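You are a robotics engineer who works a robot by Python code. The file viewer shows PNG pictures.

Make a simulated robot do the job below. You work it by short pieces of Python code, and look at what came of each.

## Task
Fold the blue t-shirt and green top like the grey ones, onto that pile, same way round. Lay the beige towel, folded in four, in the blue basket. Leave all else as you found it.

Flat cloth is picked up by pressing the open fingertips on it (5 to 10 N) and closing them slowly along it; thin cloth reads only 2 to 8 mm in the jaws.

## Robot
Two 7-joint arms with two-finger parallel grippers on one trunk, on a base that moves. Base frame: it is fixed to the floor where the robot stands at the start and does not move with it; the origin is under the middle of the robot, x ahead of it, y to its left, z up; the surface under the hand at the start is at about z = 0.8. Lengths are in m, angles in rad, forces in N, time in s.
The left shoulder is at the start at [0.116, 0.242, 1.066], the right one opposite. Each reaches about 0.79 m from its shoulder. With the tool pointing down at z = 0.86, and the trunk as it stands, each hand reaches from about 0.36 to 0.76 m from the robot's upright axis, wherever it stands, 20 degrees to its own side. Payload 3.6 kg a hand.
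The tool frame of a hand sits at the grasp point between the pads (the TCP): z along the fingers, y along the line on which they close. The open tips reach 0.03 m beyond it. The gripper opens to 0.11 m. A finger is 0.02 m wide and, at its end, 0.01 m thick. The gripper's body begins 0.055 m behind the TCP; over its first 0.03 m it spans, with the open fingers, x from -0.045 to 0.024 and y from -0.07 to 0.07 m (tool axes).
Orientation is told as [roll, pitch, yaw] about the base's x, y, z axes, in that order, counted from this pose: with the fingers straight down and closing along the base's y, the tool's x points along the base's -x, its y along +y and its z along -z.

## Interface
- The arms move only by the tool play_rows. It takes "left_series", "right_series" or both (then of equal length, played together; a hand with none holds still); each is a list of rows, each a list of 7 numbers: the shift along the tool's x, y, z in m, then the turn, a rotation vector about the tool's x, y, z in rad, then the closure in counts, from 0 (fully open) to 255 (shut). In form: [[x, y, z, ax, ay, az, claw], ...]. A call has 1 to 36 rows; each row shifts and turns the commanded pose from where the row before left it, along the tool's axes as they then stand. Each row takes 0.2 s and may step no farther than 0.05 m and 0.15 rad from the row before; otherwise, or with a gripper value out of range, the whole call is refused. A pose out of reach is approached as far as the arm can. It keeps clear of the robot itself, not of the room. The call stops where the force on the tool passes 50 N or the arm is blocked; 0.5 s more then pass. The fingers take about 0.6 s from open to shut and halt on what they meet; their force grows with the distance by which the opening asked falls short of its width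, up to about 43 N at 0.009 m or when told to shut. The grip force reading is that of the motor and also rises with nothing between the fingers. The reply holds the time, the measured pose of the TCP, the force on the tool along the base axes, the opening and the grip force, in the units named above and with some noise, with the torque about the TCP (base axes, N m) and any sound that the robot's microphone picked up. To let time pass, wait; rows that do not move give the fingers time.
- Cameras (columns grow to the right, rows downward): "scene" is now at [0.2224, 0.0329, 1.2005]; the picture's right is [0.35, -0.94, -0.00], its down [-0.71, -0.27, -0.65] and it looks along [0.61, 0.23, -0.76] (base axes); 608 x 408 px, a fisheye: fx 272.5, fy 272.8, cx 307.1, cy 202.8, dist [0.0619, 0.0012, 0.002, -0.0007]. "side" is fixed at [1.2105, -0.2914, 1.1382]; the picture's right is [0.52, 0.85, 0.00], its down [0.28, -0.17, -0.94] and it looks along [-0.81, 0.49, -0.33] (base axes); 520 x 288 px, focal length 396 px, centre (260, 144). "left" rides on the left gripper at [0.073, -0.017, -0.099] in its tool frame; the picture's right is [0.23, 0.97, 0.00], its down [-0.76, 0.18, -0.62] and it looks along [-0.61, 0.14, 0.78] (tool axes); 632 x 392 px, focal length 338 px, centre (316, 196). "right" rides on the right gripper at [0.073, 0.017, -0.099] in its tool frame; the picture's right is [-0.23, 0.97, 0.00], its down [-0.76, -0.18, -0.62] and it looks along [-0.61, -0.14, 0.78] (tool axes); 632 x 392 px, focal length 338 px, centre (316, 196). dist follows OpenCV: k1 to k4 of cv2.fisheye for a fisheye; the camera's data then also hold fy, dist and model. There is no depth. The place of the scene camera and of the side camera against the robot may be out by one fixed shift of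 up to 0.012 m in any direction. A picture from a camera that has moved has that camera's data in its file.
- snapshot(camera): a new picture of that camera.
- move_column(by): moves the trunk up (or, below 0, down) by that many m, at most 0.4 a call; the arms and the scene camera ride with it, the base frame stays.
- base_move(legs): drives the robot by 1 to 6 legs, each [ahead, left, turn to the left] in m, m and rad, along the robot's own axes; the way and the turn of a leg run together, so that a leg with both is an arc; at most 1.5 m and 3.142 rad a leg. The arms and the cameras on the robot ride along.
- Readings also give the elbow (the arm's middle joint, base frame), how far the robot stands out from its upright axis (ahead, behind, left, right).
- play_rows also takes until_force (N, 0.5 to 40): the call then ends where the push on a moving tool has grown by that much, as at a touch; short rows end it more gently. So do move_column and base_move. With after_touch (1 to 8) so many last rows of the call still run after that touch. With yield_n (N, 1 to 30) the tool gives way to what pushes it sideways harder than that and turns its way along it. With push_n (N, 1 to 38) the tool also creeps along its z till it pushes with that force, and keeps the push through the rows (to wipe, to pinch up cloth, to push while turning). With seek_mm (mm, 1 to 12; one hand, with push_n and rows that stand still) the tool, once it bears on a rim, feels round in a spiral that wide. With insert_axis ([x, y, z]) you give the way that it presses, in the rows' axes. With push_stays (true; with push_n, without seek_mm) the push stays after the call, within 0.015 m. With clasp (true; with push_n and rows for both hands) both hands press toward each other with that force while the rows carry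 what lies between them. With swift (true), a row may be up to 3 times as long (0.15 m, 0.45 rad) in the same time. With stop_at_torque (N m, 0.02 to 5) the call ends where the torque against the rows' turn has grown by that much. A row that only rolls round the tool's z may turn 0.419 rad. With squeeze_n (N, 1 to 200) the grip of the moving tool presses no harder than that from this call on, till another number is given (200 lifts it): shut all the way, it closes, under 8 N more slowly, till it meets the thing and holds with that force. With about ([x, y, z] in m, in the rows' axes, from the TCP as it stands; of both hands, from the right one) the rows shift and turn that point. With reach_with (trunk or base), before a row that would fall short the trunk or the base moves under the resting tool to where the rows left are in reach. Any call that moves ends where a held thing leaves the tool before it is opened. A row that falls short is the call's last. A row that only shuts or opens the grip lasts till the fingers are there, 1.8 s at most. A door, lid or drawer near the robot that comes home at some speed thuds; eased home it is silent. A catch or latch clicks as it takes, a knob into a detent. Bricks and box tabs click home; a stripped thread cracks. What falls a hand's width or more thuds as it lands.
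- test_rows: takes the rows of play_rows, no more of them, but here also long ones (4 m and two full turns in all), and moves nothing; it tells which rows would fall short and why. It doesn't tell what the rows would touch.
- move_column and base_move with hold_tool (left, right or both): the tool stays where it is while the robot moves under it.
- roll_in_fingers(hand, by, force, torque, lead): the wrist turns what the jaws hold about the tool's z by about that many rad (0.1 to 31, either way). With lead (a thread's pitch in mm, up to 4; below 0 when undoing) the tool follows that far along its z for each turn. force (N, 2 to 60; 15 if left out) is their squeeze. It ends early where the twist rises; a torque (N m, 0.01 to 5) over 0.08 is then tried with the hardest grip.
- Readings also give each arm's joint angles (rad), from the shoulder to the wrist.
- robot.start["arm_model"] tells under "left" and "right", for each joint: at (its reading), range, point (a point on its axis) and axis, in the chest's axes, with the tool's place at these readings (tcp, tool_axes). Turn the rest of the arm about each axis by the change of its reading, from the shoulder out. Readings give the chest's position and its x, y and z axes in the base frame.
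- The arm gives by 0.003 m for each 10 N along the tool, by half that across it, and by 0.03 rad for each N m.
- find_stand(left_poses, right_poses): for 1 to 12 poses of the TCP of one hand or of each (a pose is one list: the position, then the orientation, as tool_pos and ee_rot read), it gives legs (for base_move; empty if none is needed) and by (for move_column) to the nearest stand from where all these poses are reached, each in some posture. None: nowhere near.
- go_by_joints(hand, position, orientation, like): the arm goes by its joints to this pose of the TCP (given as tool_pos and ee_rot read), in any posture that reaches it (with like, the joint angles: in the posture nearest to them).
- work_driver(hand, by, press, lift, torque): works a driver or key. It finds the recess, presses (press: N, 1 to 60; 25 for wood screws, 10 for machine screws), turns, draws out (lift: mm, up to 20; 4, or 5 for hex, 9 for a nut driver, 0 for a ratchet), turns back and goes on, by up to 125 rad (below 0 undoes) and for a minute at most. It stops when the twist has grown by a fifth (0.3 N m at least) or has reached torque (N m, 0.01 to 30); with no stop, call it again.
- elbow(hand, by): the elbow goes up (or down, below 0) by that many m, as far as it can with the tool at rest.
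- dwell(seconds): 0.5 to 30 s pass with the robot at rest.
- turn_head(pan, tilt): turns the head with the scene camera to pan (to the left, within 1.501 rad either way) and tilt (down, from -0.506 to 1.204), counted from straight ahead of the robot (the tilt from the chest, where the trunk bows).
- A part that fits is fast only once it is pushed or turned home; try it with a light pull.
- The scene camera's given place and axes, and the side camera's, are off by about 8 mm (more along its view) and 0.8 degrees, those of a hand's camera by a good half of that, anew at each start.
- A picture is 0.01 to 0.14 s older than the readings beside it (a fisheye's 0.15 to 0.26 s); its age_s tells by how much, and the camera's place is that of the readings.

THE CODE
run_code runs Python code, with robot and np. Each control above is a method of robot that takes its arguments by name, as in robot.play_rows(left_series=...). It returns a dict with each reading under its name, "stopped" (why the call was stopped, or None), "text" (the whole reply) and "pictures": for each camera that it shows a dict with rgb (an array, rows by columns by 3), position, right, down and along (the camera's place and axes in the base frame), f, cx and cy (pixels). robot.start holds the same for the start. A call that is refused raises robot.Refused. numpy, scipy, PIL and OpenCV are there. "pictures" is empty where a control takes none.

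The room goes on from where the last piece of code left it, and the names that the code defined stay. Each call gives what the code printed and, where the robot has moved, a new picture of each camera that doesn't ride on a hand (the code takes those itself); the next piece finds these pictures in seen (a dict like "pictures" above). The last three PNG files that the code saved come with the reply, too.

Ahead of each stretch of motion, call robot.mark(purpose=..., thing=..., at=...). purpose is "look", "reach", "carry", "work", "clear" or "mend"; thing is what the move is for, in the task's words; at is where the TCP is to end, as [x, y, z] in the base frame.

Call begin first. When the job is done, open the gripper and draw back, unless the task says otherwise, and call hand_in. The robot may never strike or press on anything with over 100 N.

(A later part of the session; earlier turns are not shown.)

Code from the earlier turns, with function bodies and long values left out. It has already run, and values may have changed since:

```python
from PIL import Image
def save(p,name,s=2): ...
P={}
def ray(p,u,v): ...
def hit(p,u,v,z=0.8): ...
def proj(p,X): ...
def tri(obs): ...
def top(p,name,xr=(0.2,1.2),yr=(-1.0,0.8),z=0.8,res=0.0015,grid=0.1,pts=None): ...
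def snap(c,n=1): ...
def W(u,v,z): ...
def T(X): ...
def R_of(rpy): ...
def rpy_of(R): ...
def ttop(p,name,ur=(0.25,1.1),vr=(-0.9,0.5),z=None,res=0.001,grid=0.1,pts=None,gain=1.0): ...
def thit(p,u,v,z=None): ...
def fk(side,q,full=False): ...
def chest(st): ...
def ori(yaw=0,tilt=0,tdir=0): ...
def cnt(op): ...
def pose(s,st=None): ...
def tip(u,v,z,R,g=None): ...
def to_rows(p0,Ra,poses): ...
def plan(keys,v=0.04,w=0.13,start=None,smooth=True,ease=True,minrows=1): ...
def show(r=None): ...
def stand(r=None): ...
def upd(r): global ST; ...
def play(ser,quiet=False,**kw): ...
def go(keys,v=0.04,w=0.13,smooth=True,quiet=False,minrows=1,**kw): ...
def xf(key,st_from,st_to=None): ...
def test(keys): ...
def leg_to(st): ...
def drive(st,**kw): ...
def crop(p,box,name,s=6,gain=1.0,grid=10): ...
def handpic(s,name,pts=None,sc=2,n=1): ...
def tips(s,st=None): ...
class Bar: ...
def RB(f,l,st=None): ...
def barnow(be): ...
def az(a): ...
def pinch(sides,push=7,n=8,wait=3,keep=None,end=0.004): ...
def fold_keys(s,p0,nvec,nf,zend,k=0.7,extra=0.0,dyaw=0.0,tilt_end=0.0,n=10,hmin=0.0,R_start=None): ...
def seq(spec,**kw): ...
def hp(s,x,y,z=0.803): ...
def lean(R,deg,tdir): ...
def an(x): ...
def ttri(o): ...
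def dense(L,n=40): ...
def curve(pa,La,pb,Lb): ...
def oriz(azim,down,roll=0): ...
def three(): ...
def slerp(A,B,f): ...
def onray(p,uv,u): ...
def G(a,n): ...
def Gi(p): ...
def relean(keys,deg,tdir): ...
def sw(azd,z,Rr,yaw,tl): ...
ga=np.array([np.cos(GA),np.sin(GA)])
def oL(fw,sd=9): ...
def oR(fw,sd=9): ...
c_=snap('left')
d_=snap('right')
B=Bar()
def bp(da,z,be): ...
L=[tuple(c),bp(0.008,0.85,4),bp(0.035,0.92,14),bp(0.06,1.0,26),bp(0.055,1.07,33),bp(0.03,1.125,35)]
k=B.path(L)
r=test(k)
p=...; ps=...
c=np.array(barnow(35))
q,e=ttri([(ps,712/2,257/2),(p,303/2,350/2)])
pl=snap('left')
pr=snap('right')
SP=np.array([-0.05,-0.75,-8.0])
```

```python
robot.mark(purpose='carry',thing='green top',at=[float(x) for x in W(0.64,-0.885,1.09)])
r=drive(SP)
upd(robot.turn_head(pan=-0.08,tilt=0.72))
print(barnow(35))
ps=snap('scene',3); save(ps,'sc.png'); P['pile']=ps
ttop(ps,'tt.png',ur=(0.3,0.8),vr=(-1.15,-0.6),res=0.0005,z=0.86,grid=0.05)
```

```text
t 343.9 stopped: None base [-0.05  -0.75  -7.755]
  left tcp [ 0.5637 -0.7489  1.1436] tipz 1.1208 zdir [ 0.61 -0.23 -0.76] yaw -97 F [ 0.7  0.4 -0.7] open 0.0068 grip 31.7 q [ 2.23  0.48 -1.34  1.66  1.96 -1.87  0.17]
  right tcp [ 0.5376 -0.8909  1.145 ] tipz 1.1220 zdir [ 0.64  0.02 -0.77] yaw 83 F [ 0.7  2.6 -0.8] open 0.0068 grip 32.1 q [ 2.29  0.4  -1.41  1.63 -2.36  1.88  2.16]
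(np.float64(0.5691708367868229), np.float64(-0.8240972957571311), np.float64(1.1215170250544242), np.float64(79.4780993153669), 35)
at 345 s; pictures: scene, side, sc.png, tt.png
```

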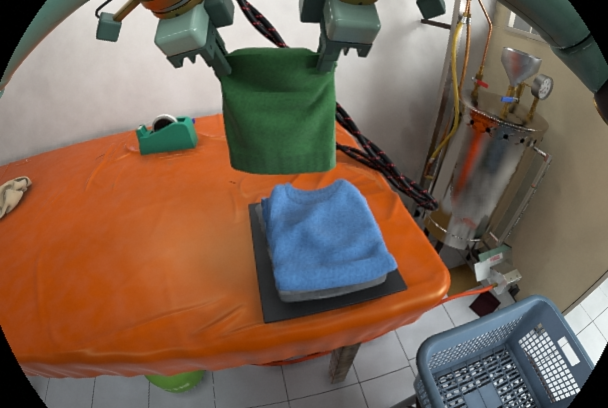

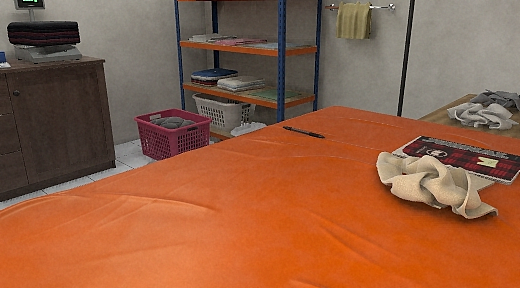

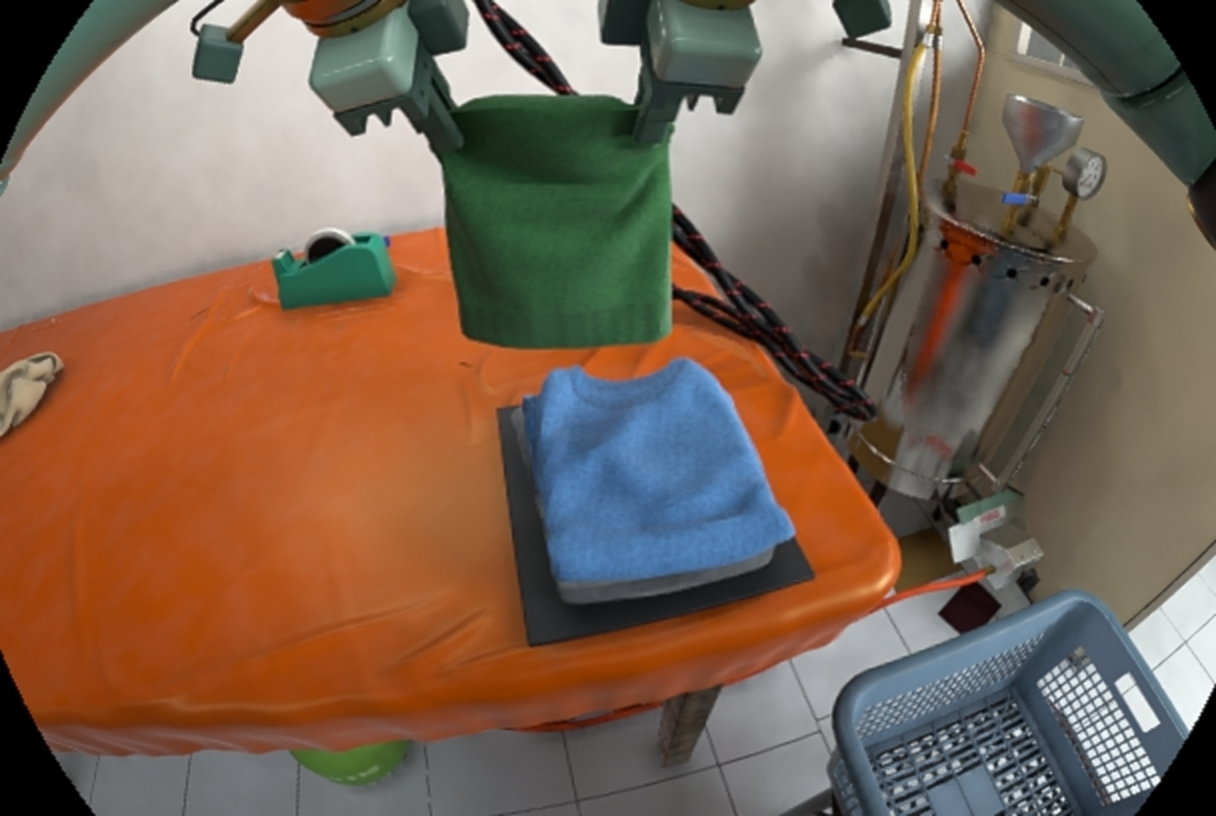

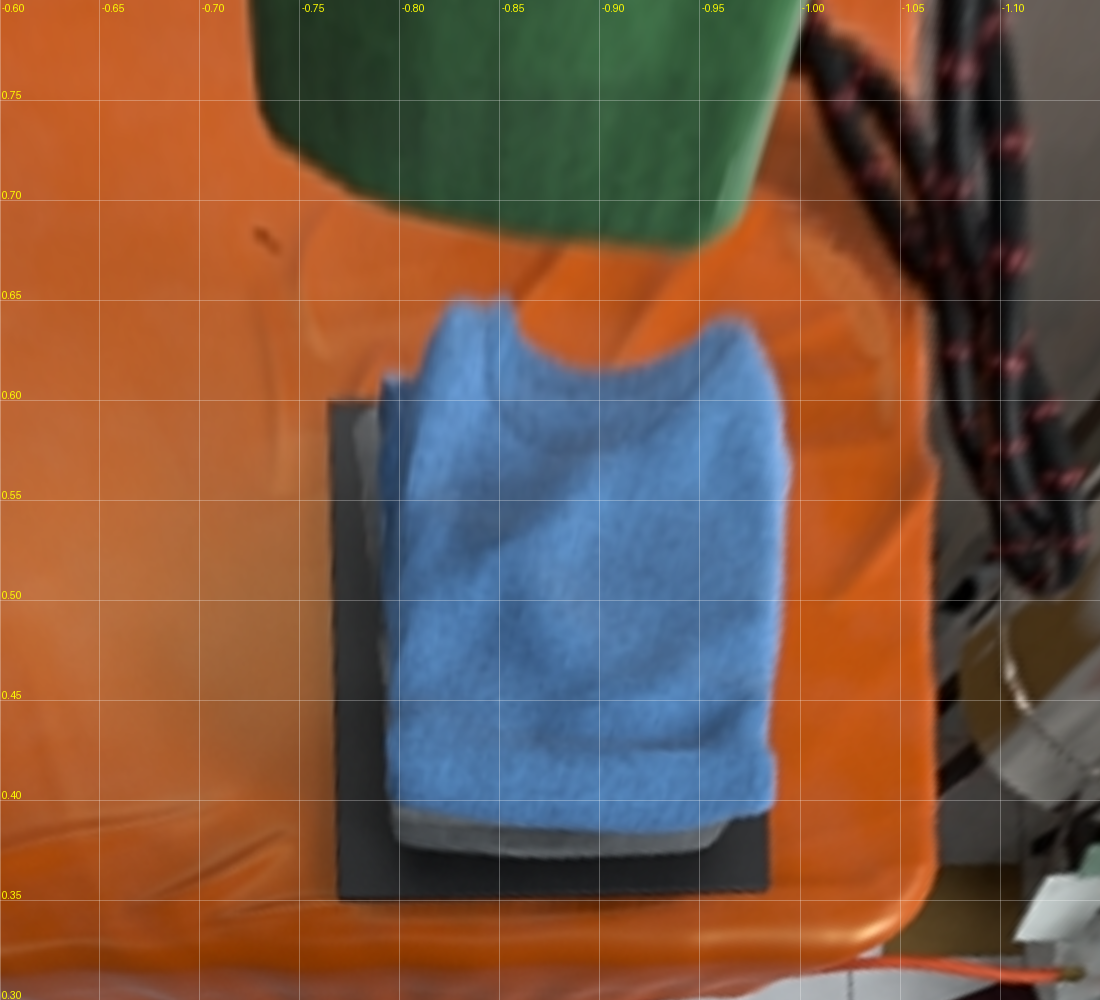

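```python
B=Bar(); c=np.array(barnow(0)); vb=-0.880
L1=[tuple(c),(0.622,vb,1.088,88.1,2)]
L2=[(0.59,vb,1.045,88.1,3),(0.55,vb,1.018,88.1,4),(0.495,vb,0.972,88.1,5),(0.437,vb,0.90,88.1,5)]
r=test(B.keys(L1[1:]+L2,n=2))
if 'every' in r['text']:
    go(B.path(L1),v=0.02,w=0.08)
    ps=snap('scene',3); save(ps,'sc.png'); print(barnow(2))
    pl=snap('left'); pr=snap('right'); Image.fromarray(np.hstack([pl['rgb'],pr['rgb']])).save('hh.png')
```

```text
every row is in reach
t 347.8 stopped: None base [-0.05  -0.75  -7.755]
  left tcp [ 0.6042 -0.808   1.1092] tipz 1.0871 zdir [ 0.66 -0.14 -0.74] yaw -88 F [ 0.5  0.8 -0.5] open 0.0068 grip 31.7 q [ 2.18  0.26 -1.42  1.44  1.77 -1.83  0.28]
  right tcp [ 0.5995 -0.9508  1.1101] tipz 1.0878 zdir [ 0.66  0.11 -0.74] yaw 92 F [ 0.3  2.5 -0.3] open 0.0068 grip 31.8 q [ 2.13  0.51 -1.37  1.51 -2.31  1.63  1.91]
  > left joints allow a turn about the tool's z of: [3.316, -2.793]
  > right joints allow a turn about the tool's z of: [1.396, -5.061]
(np.float64(0.6216584454634648), np.float64(-0.8796976320805119), np.float64(1.087448371709443), np.float64(87.9746073417446), 2)
at 348 s; pictures: scene, side, sc.png, hh.png
```

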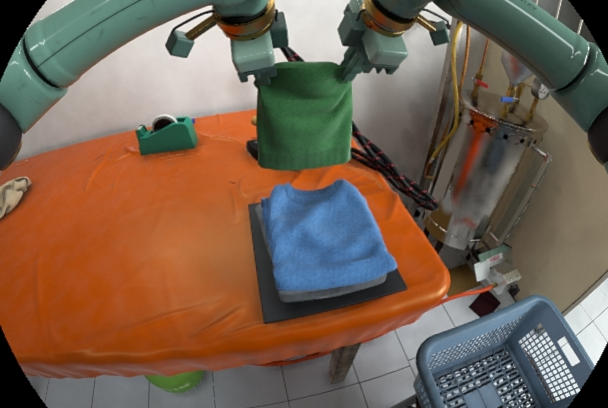

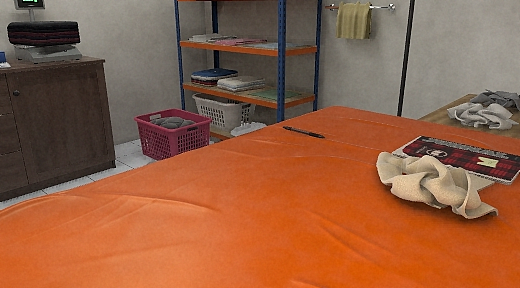

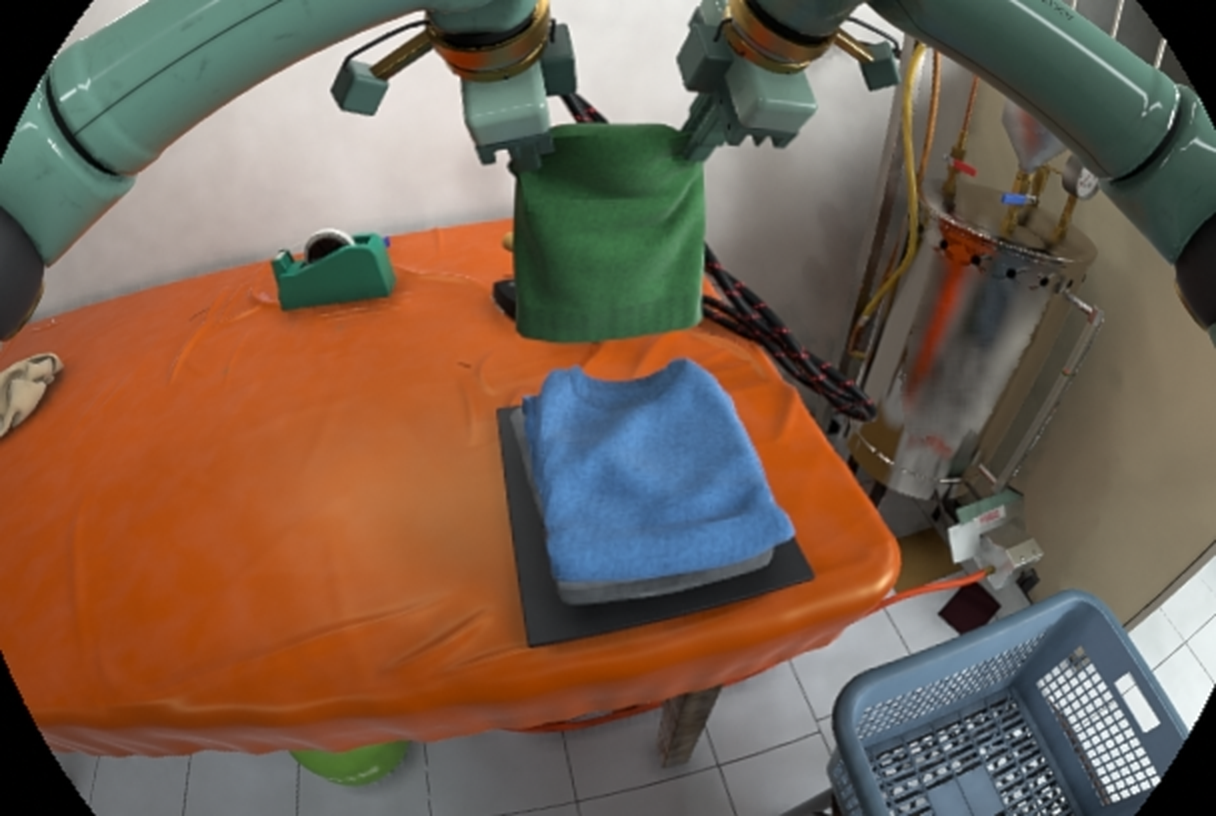

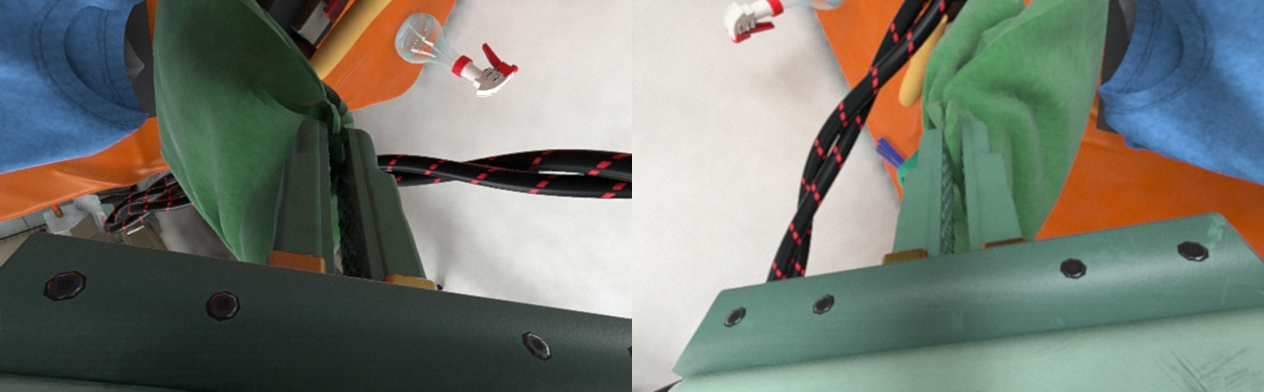

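```python
for x,y in ((521,335),(600,341),(700,323)): print('hem',[thit(ps,x/2,y/2,z).round(3) for z in (0.893,0.905)])
for nm,L_ in dict(colR=[(pl,146,112),(ps,679/2,362/2)],colL=[(pr,1099-632,91),(ps,577/2,366/2)],neck=[(pl,124,55),(pr,1132-632,25),(ps,627/2,381/2)]).items():
    q,e=ttri(L_); print(nm,q.round(3),e.round(4))
for x,y in ((530,645),(814,576),(497,408)): print('board',thit(ps,x/2,y/2,0.805).round(3))
for x,y in ((565,603),(660,596),(770,560)): print('grey',thit(ps,x/2,y/2,0.82).round(3))
```

```text
hem [array([ 0.671, -0.799,  0.893]), array([ 0.653, -0.799,  0.905])]
hem [array([ 0.642, -0.877,  0.893]), array([ 0.624, -0.874,  0.905])]
hem [array([ 0.653, -0.99 ,  0.893]), array([ 0.635, -0.982,  0.905])]
colR [ 0.633 -0.959  0.855] [0.0054 0.0054]
colL [ 0.637 -0.851  0.87 ] [0.0009 0.0009]
neck [ 0.625 -0.9    0.845] [0.0051 0.0013 0.0043]
board [ 0.376 -0.767  0.805]
board [ 0.382 -1.014  0.805]
board [ 0.663 -0.761  0.805]
grey [ 0.4  -0.8   0.82]
grey [ 0.39  -0.875  0.82 ]
grey [ 0.4   -0.975  0.82 ]
at 348 s; pictures: none, as the robot has not moved
```

```python
B=Bar(); c=np.array(barnow(0))
L=[tuple(c),(0.596,vb,1.052,88.1,1),(0.55,vb,1.022,88.1,2),(0.49,vb,0.972,88.1,3),(0.436,vb,0.899,88.1,3)]
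k=B.path(L); r=test(k)
if 'every' in r['text']:
    robot.mark(purpose='carry',thing='green top',at=[float(x) for x in k['left'][-1][0]])
    go(k,v=0.018,w=0.08)
    ps=snap('scene',3); save(ps,'sc.png'); print(barnow(2))
    pl=snap('left'); pr=snap('right'); Image.fromarray(np.hstack([pl['rgb'],pr['rgb']])).save('hh.png')
    ttop(ps,'tt.png',ur=(0.3,0.8),vr=(-1.15,-0.6),res=0.0005,z=0.88,grid=0.05)
```

```text
every row is in reach
t 354.2 stopped: None base [-0.05  -0.75  -7.755]
  left tcp [ 0.4175 -0.8072  0.9201] tipz 0.8991 zdir [ 0.7  -0.14 -0.7 ] yaw -88 F [ 0.5  0.7 -0.2] open 0.0068 grip 31.8 q [ 2.11  0.22 -1.81  2.26  1.57 -1.96  1.27]
  right tcp [ 0.4133 -0.9514  0.9214] tipz 0.9001 zdir [ 0.7   0.11 -0.71] yaw 92 F [ 1.2  2.8 -0.1] open 0.0068 grip 31.1 q [ 1.86  0.88 -1.61  2.5  -2.86  1.66  2.58]
  > left joints allow a turn about the tool's z of: [4.189, -1.745]
  > right joints allow a turn about the tool's z of: [0.349, -6.283]
(np.float64(0.43632790554863027), np.float64(-0.8797154974128509), np.float64(0.8995916158572964), np.float64(88.18402832563002), 2)
at 355 s; pictures: scene, side, sc.png, hh.png, tt.png
```

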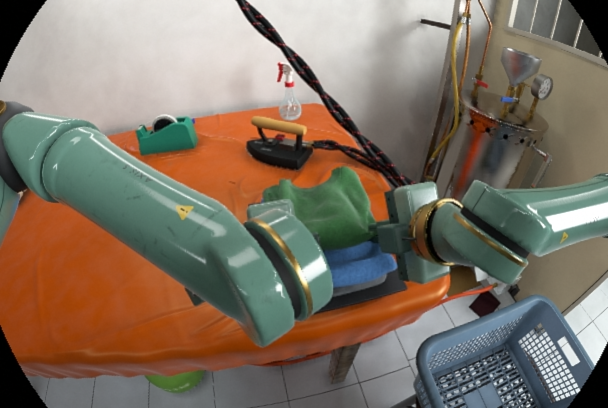

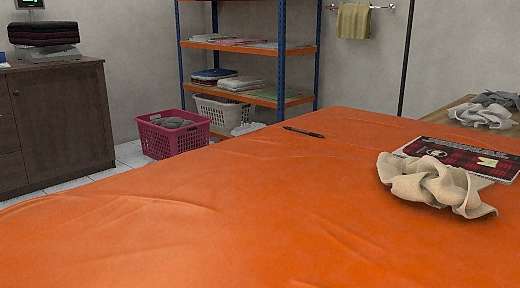

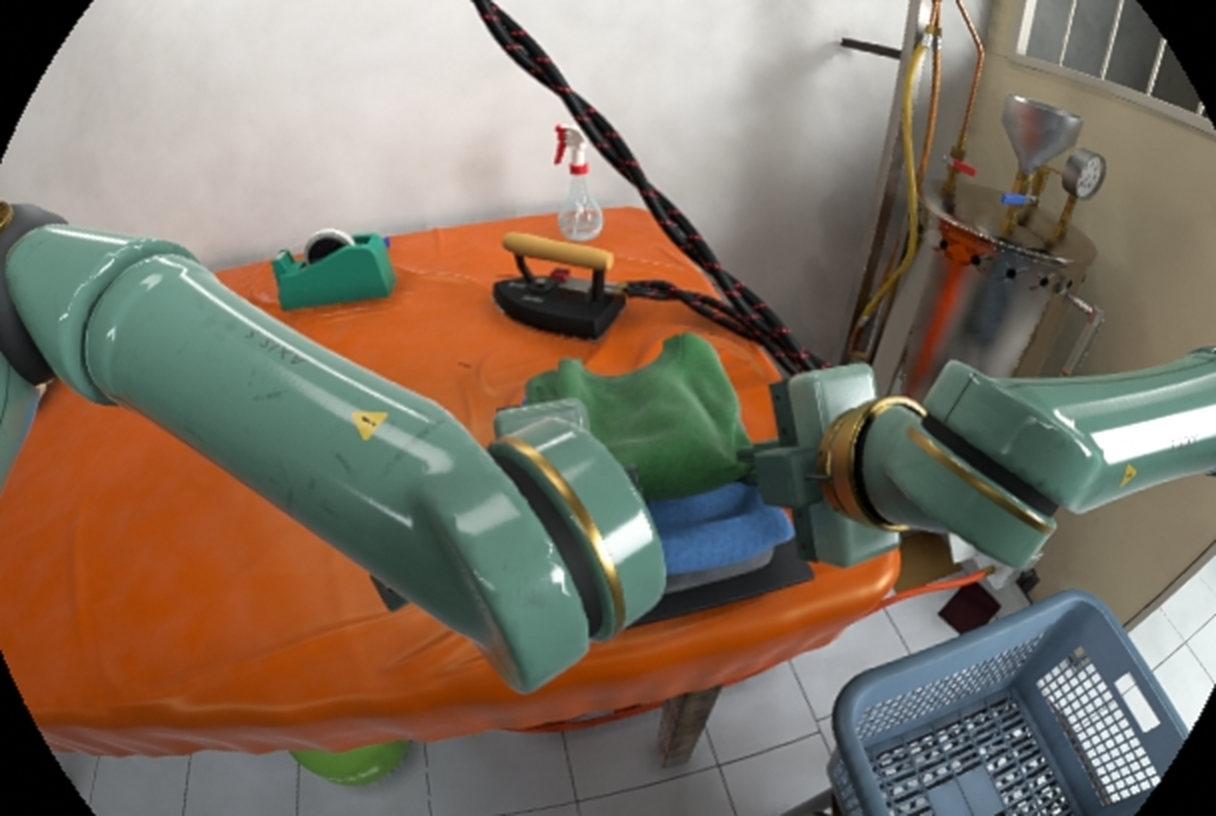

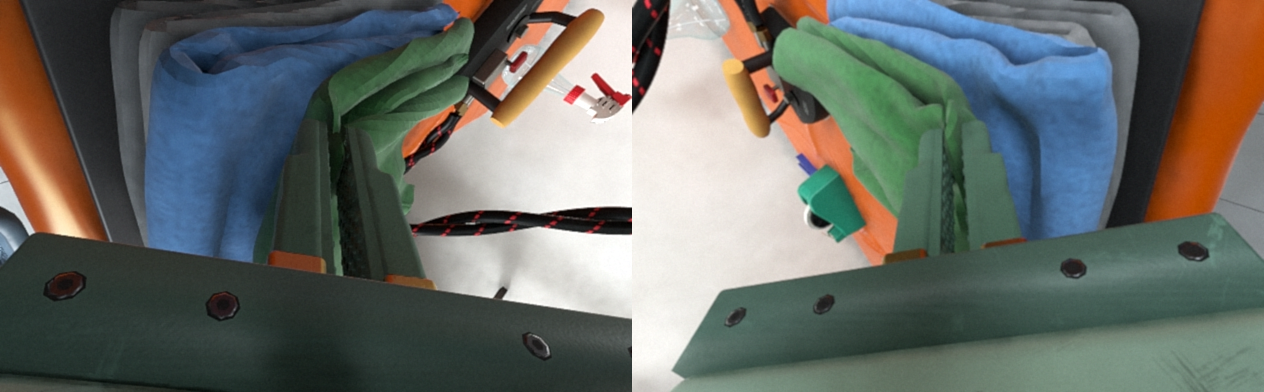

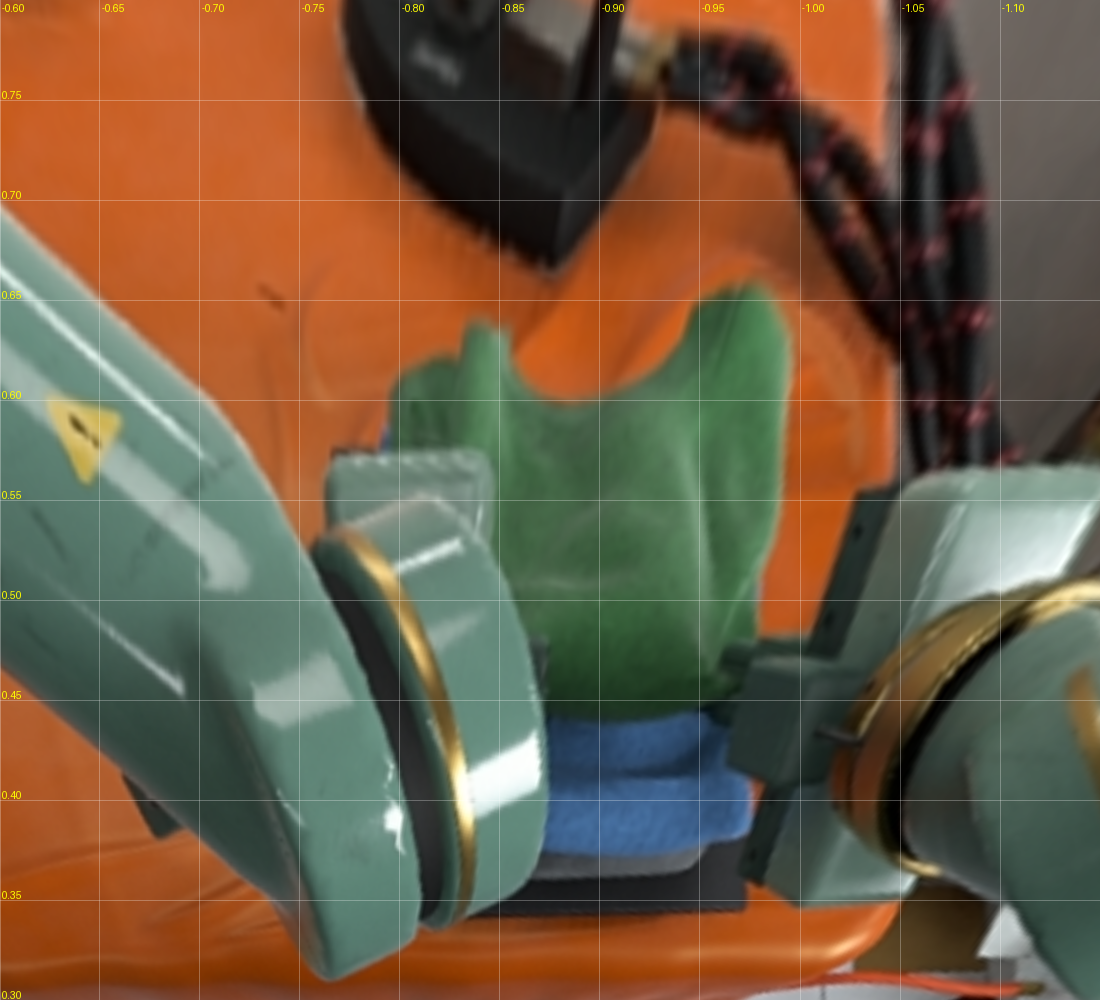

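```python
B=Bar(); c=np.array(barnow(0)); g=cnt(0.024)
L=[(0.430,vb,0.886,88.1,-4),(0.428,vb,0.882,88.1,-6),(0.428,vb,0.882,88.1,-6),(0.414,vb,0.883,88.1,-12),(0.398,vb,0.886,88.1,-19),(0.388,vb,0.897,88.1,-26),(0.39,vb,0.925,88.1,-33)]
k=B.keys(L,n=1); gs=[255,g,g,g,g,g,g]
print(len(k['left']))
S={s:[(q[0],q[1],gg) for q,gg in zip(k[s],gs)] for s in k}
K={'left':[tip(0.41,-0.77,0.965,ori(-80,8,-80),g),tip(0.46,-0.66,1.0,ori(-60,5,-60),g)],'right':[tip(0.40,-0.965,0.965,ori(-262,8,80),g),tip(0.43,-0.99,1.0,ori(-235,5,80),g)]}
r=test({s:S[s]+K[s] for s in S})
```

```text
7
every row is in reach
at 357 s; pictures: scene, side
```

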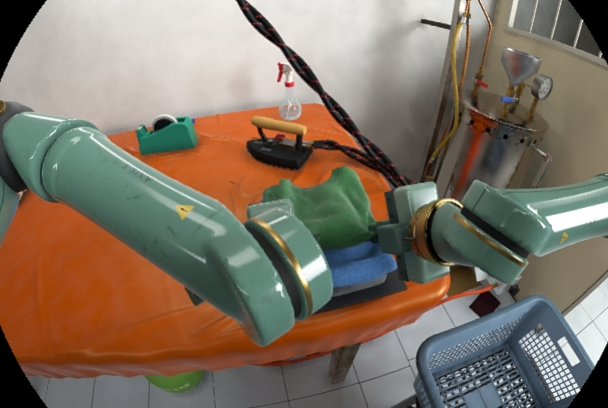

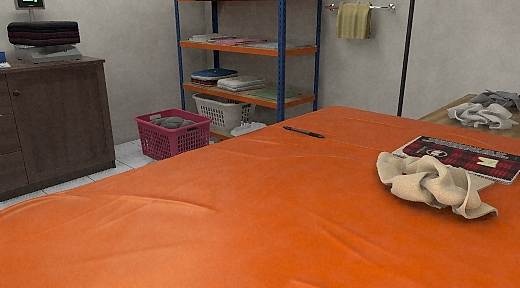

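```python
robot.mark(purpose='clear',thing='green top',at=[float(x) for x in K['left'][-1][0]])
seq(S,quiet=True); go(K,v=0.04,w=0.14)
ps=snap('scene',3); save(ps,'sc.png'); P['pile2']=ps
pl=snap('left'); pr=snap('right'); Image.fromarray(np.hstack([pl['rgb'],pr['rgb']])).save('hh.png')
ttop(ps,'tt.png',ur=(0.3,0.8),vr=(-1.15,-0.6),res=0.0005,z=0.885,grid=0.05)
```

```text
t 361.3 stopped: None base [-0.05  -0.75  -7.755]
  left tcp [ 0.459  -0.657   1.0289] tipz 0.9990 zdir [ 0.04 -0.08 -1.  ] yaw -60 F [0.2 0.1 0.2] open 0.0237 grip 0.1 q [ 2.3   0.74 -1.62  1.9   2.59 -1.96  0.91]
  right tcp [ 0.4294 -0.9926  1.0294] tipz 0.9995 zdir [ 0.02  0.09 -1.  ] yaw 125 F [ 0.1 -0.   0.5] open 0.0238 grip 0.0 q [ 2.23  0.74 -1.57  1.8  -1.89  2.06  1.24]
  > left joints allow a turn about the tool's z of: [4.538, -2.793]
  > right joints allow a turn about the tool's z of: [2.269, -4.189]
at 361 s; pictures: scene, side, sc.png, hh.png, tt.png
```

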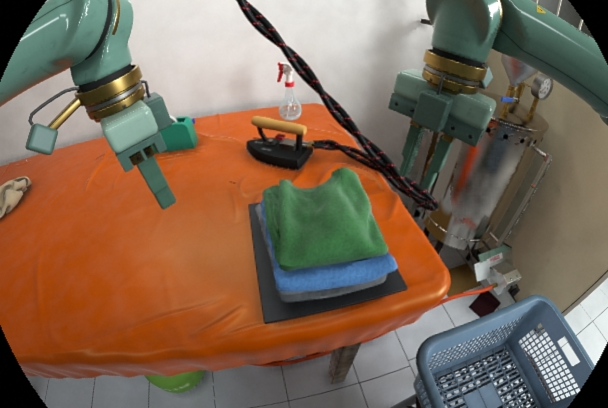

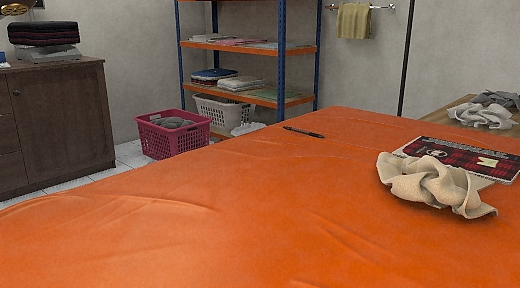

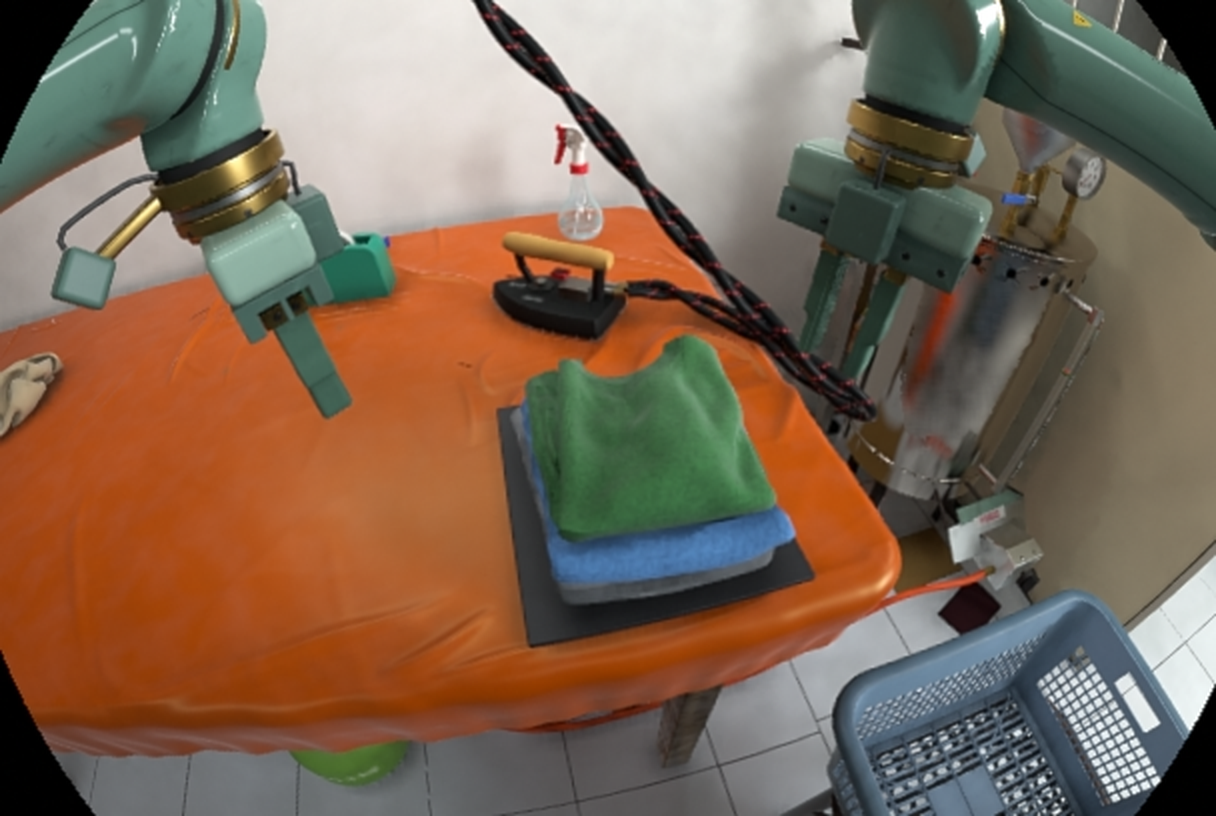

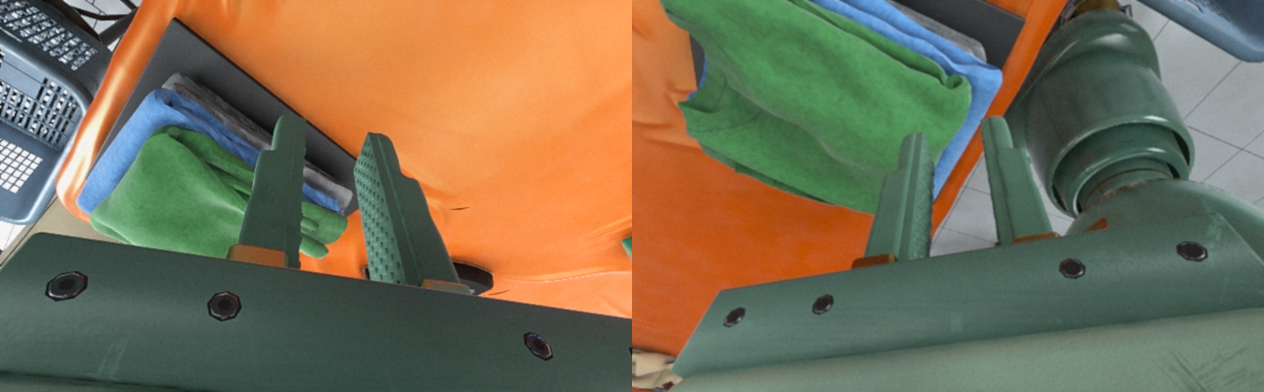

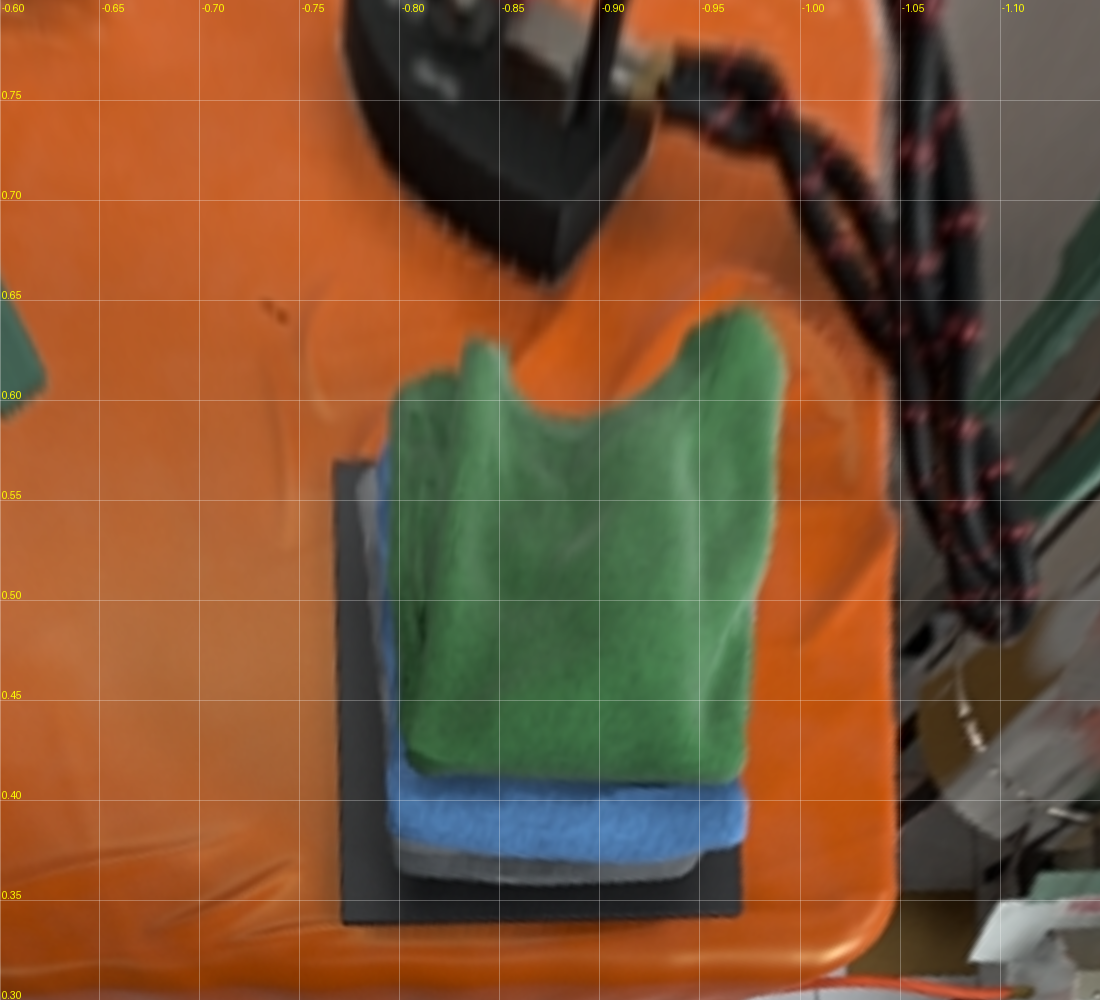

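```python
pl=snap('left',2); pr=snap('right',2)
crop(pl,(40,40,400,280),'hl.png',s=3,grid=20); crop(pr,(0,0,400,240),'hr.png',s=3,grid=20); crop(ps,(240,150,420,330),'sc.png',s=6,grid=10)
```

```text
at 361 s; pictures: hl.png, hr.png, sc.png
```

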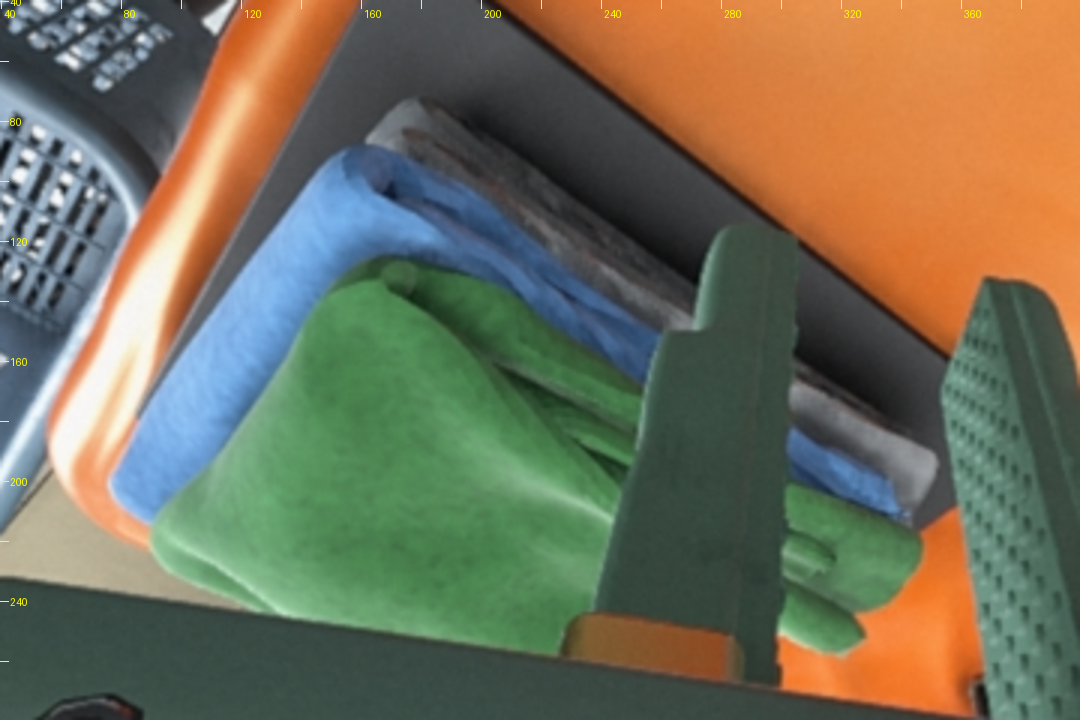

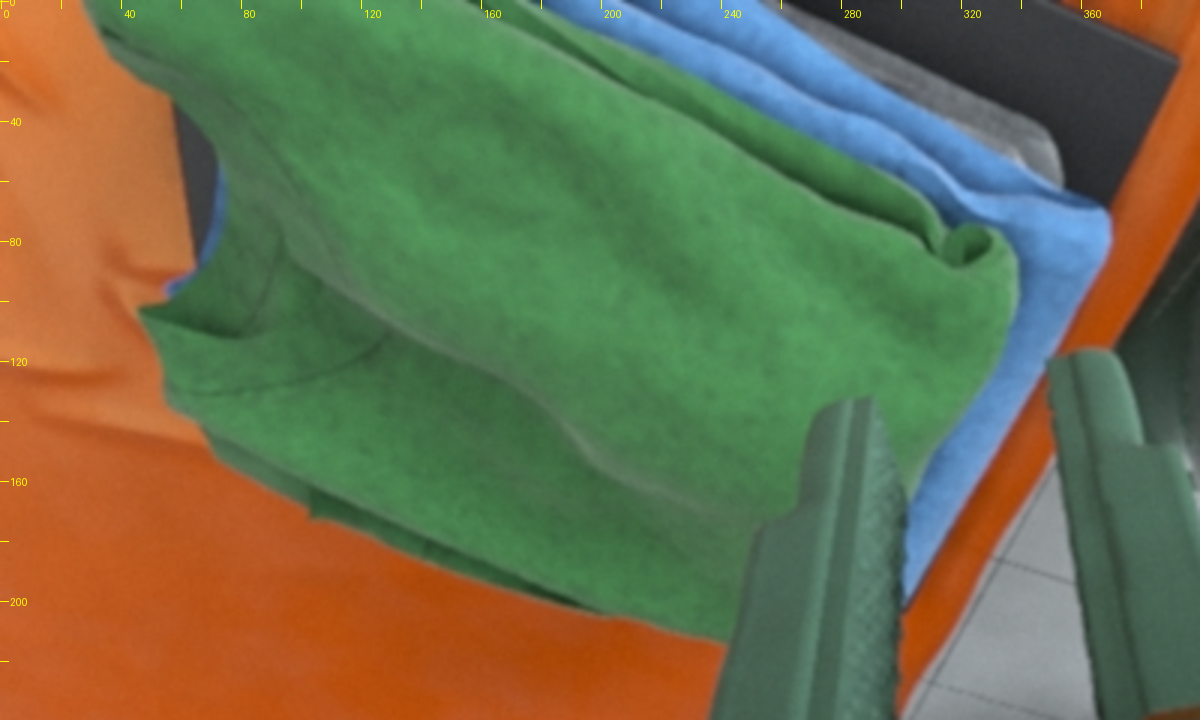

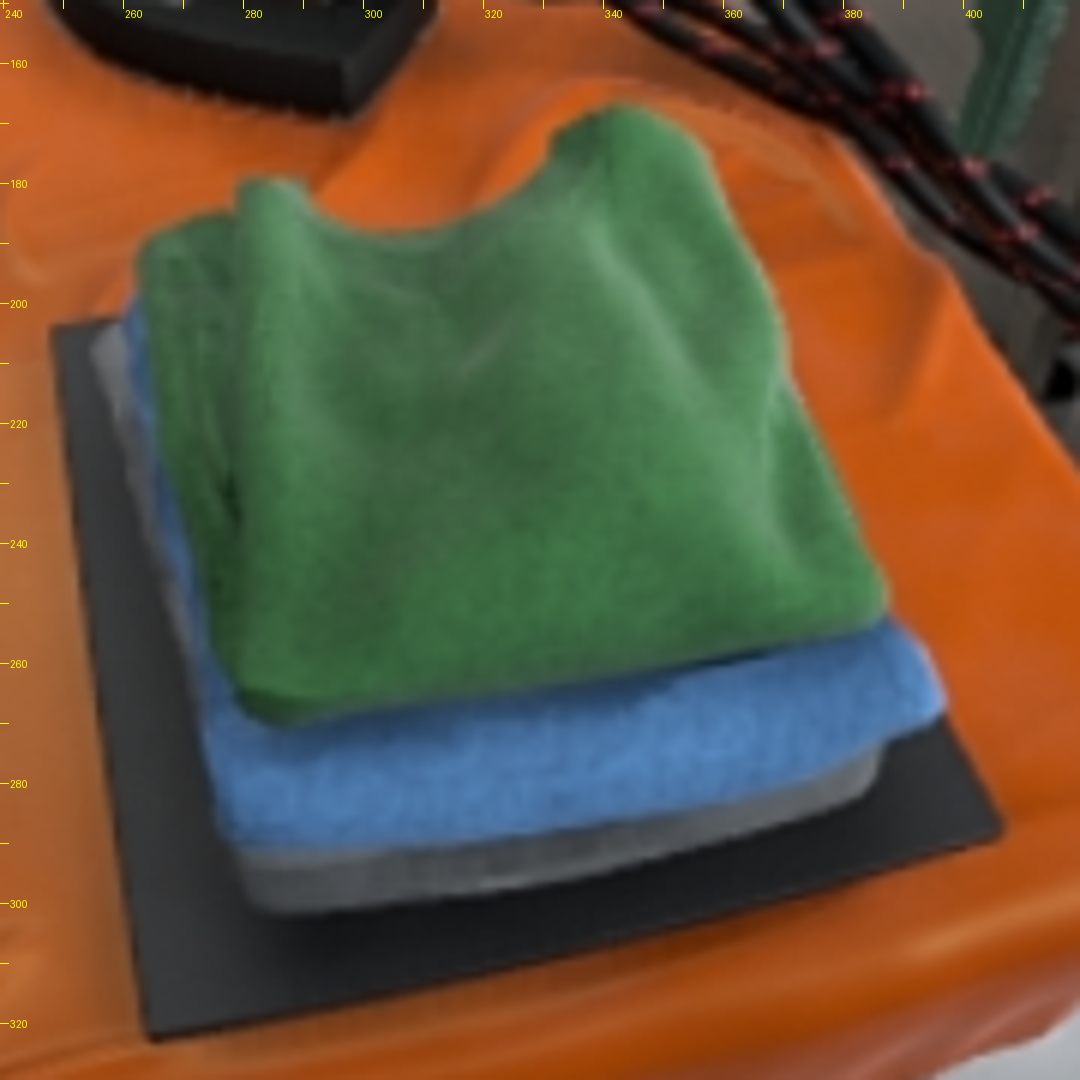

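```python
for nm,L_ in dict(g_nearL=[(pl,162,128),(ps,281,268)],g_nearR=[(pl,91,218),(pr,334,80),(ps,386,250)],g_hemL=[(pl,345,222),(ps,263,191)],g_shL=[(pl,325,252),(pr,55,132),(ps,281,180)],
                  b_nearL=[(pl,155,91),(ps,277,288)],b_nearR=[(pl,77,200),(pr,369,74),(ps,396,266)],grey_nearL=[(pl,175,74),(ps,282,300)],grey_farL=[(pl,351,193),(ps,255,207)]).items():
    q,e=ttri(L_); print(nm,q.round(3),e.round(4))
print(onray(ps,(345,167),0.635), onray(ps,(305,188),0.61))
for x,y in ((850,685),(1085,592),(835,740),(1215,730),(900,660),(1000,618),(845,800)): print('rim',thit(ps,x/2,y/2,0.66).round(3))
```

```text
g_nearL [ 0.414 -0.802  0.884] [0.0055 0.0055]
g_nearR [ 0.413 -0.969  0.878] [0.0071 0.0021 0.0059]
g_hemL [ 0.631 -0.795  0.855] [0.0056 0.0056]
g_shL [ 0.626 -0.831  0.879] [0.0052 0.0056 0.0078]
b_nearL [ 0.395 -0.791  0.863] [0.0063 0.0063]
b_nearR [ 0.389 -0.978  0.862] [0.0071 0.001  0.0073]
grey_nearL [ 0.399 -0.795  0.817] [0.0066 0.0066]
grey_farL [ 0.62  -0.775  0.826] [0.0039 0.0039]
[ 0.635  -0.9726  0.8926] [ 0.61   -0.8813  0.8709]
rim [ 0.314 -1.074  0.66 ]
rim [ 0.299 -1.459  0.66 ]
rim [ 0.265 -1.033  0.66 ]
rim [ 0.045 -1.525  0.66 ]
rim [ 0.32  -1.143  0.66 ]
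rim [ 0.319 -1.3    0.66 ]
rim [ 0.206 -1.019  0.66 ]
at 361 s; pictures: none, as the robot has not moved
```

```python
pd=snap('side',12); P['side_t']=pd
crop(pd,(360,125,520,235),'sd.png',s=8,gain=1.0,grid=10)
crop(P['g1'],(50,95,230,205),'sc.png',s=7,gain=1.1,grid=10)
crop(P['g_laid'],(70,150,250,240),'sc2.png',s=7,gain=1.1,grid=10)
```

```text
at 361 s; pictures: sd.png, sc.png, sc2.png
```

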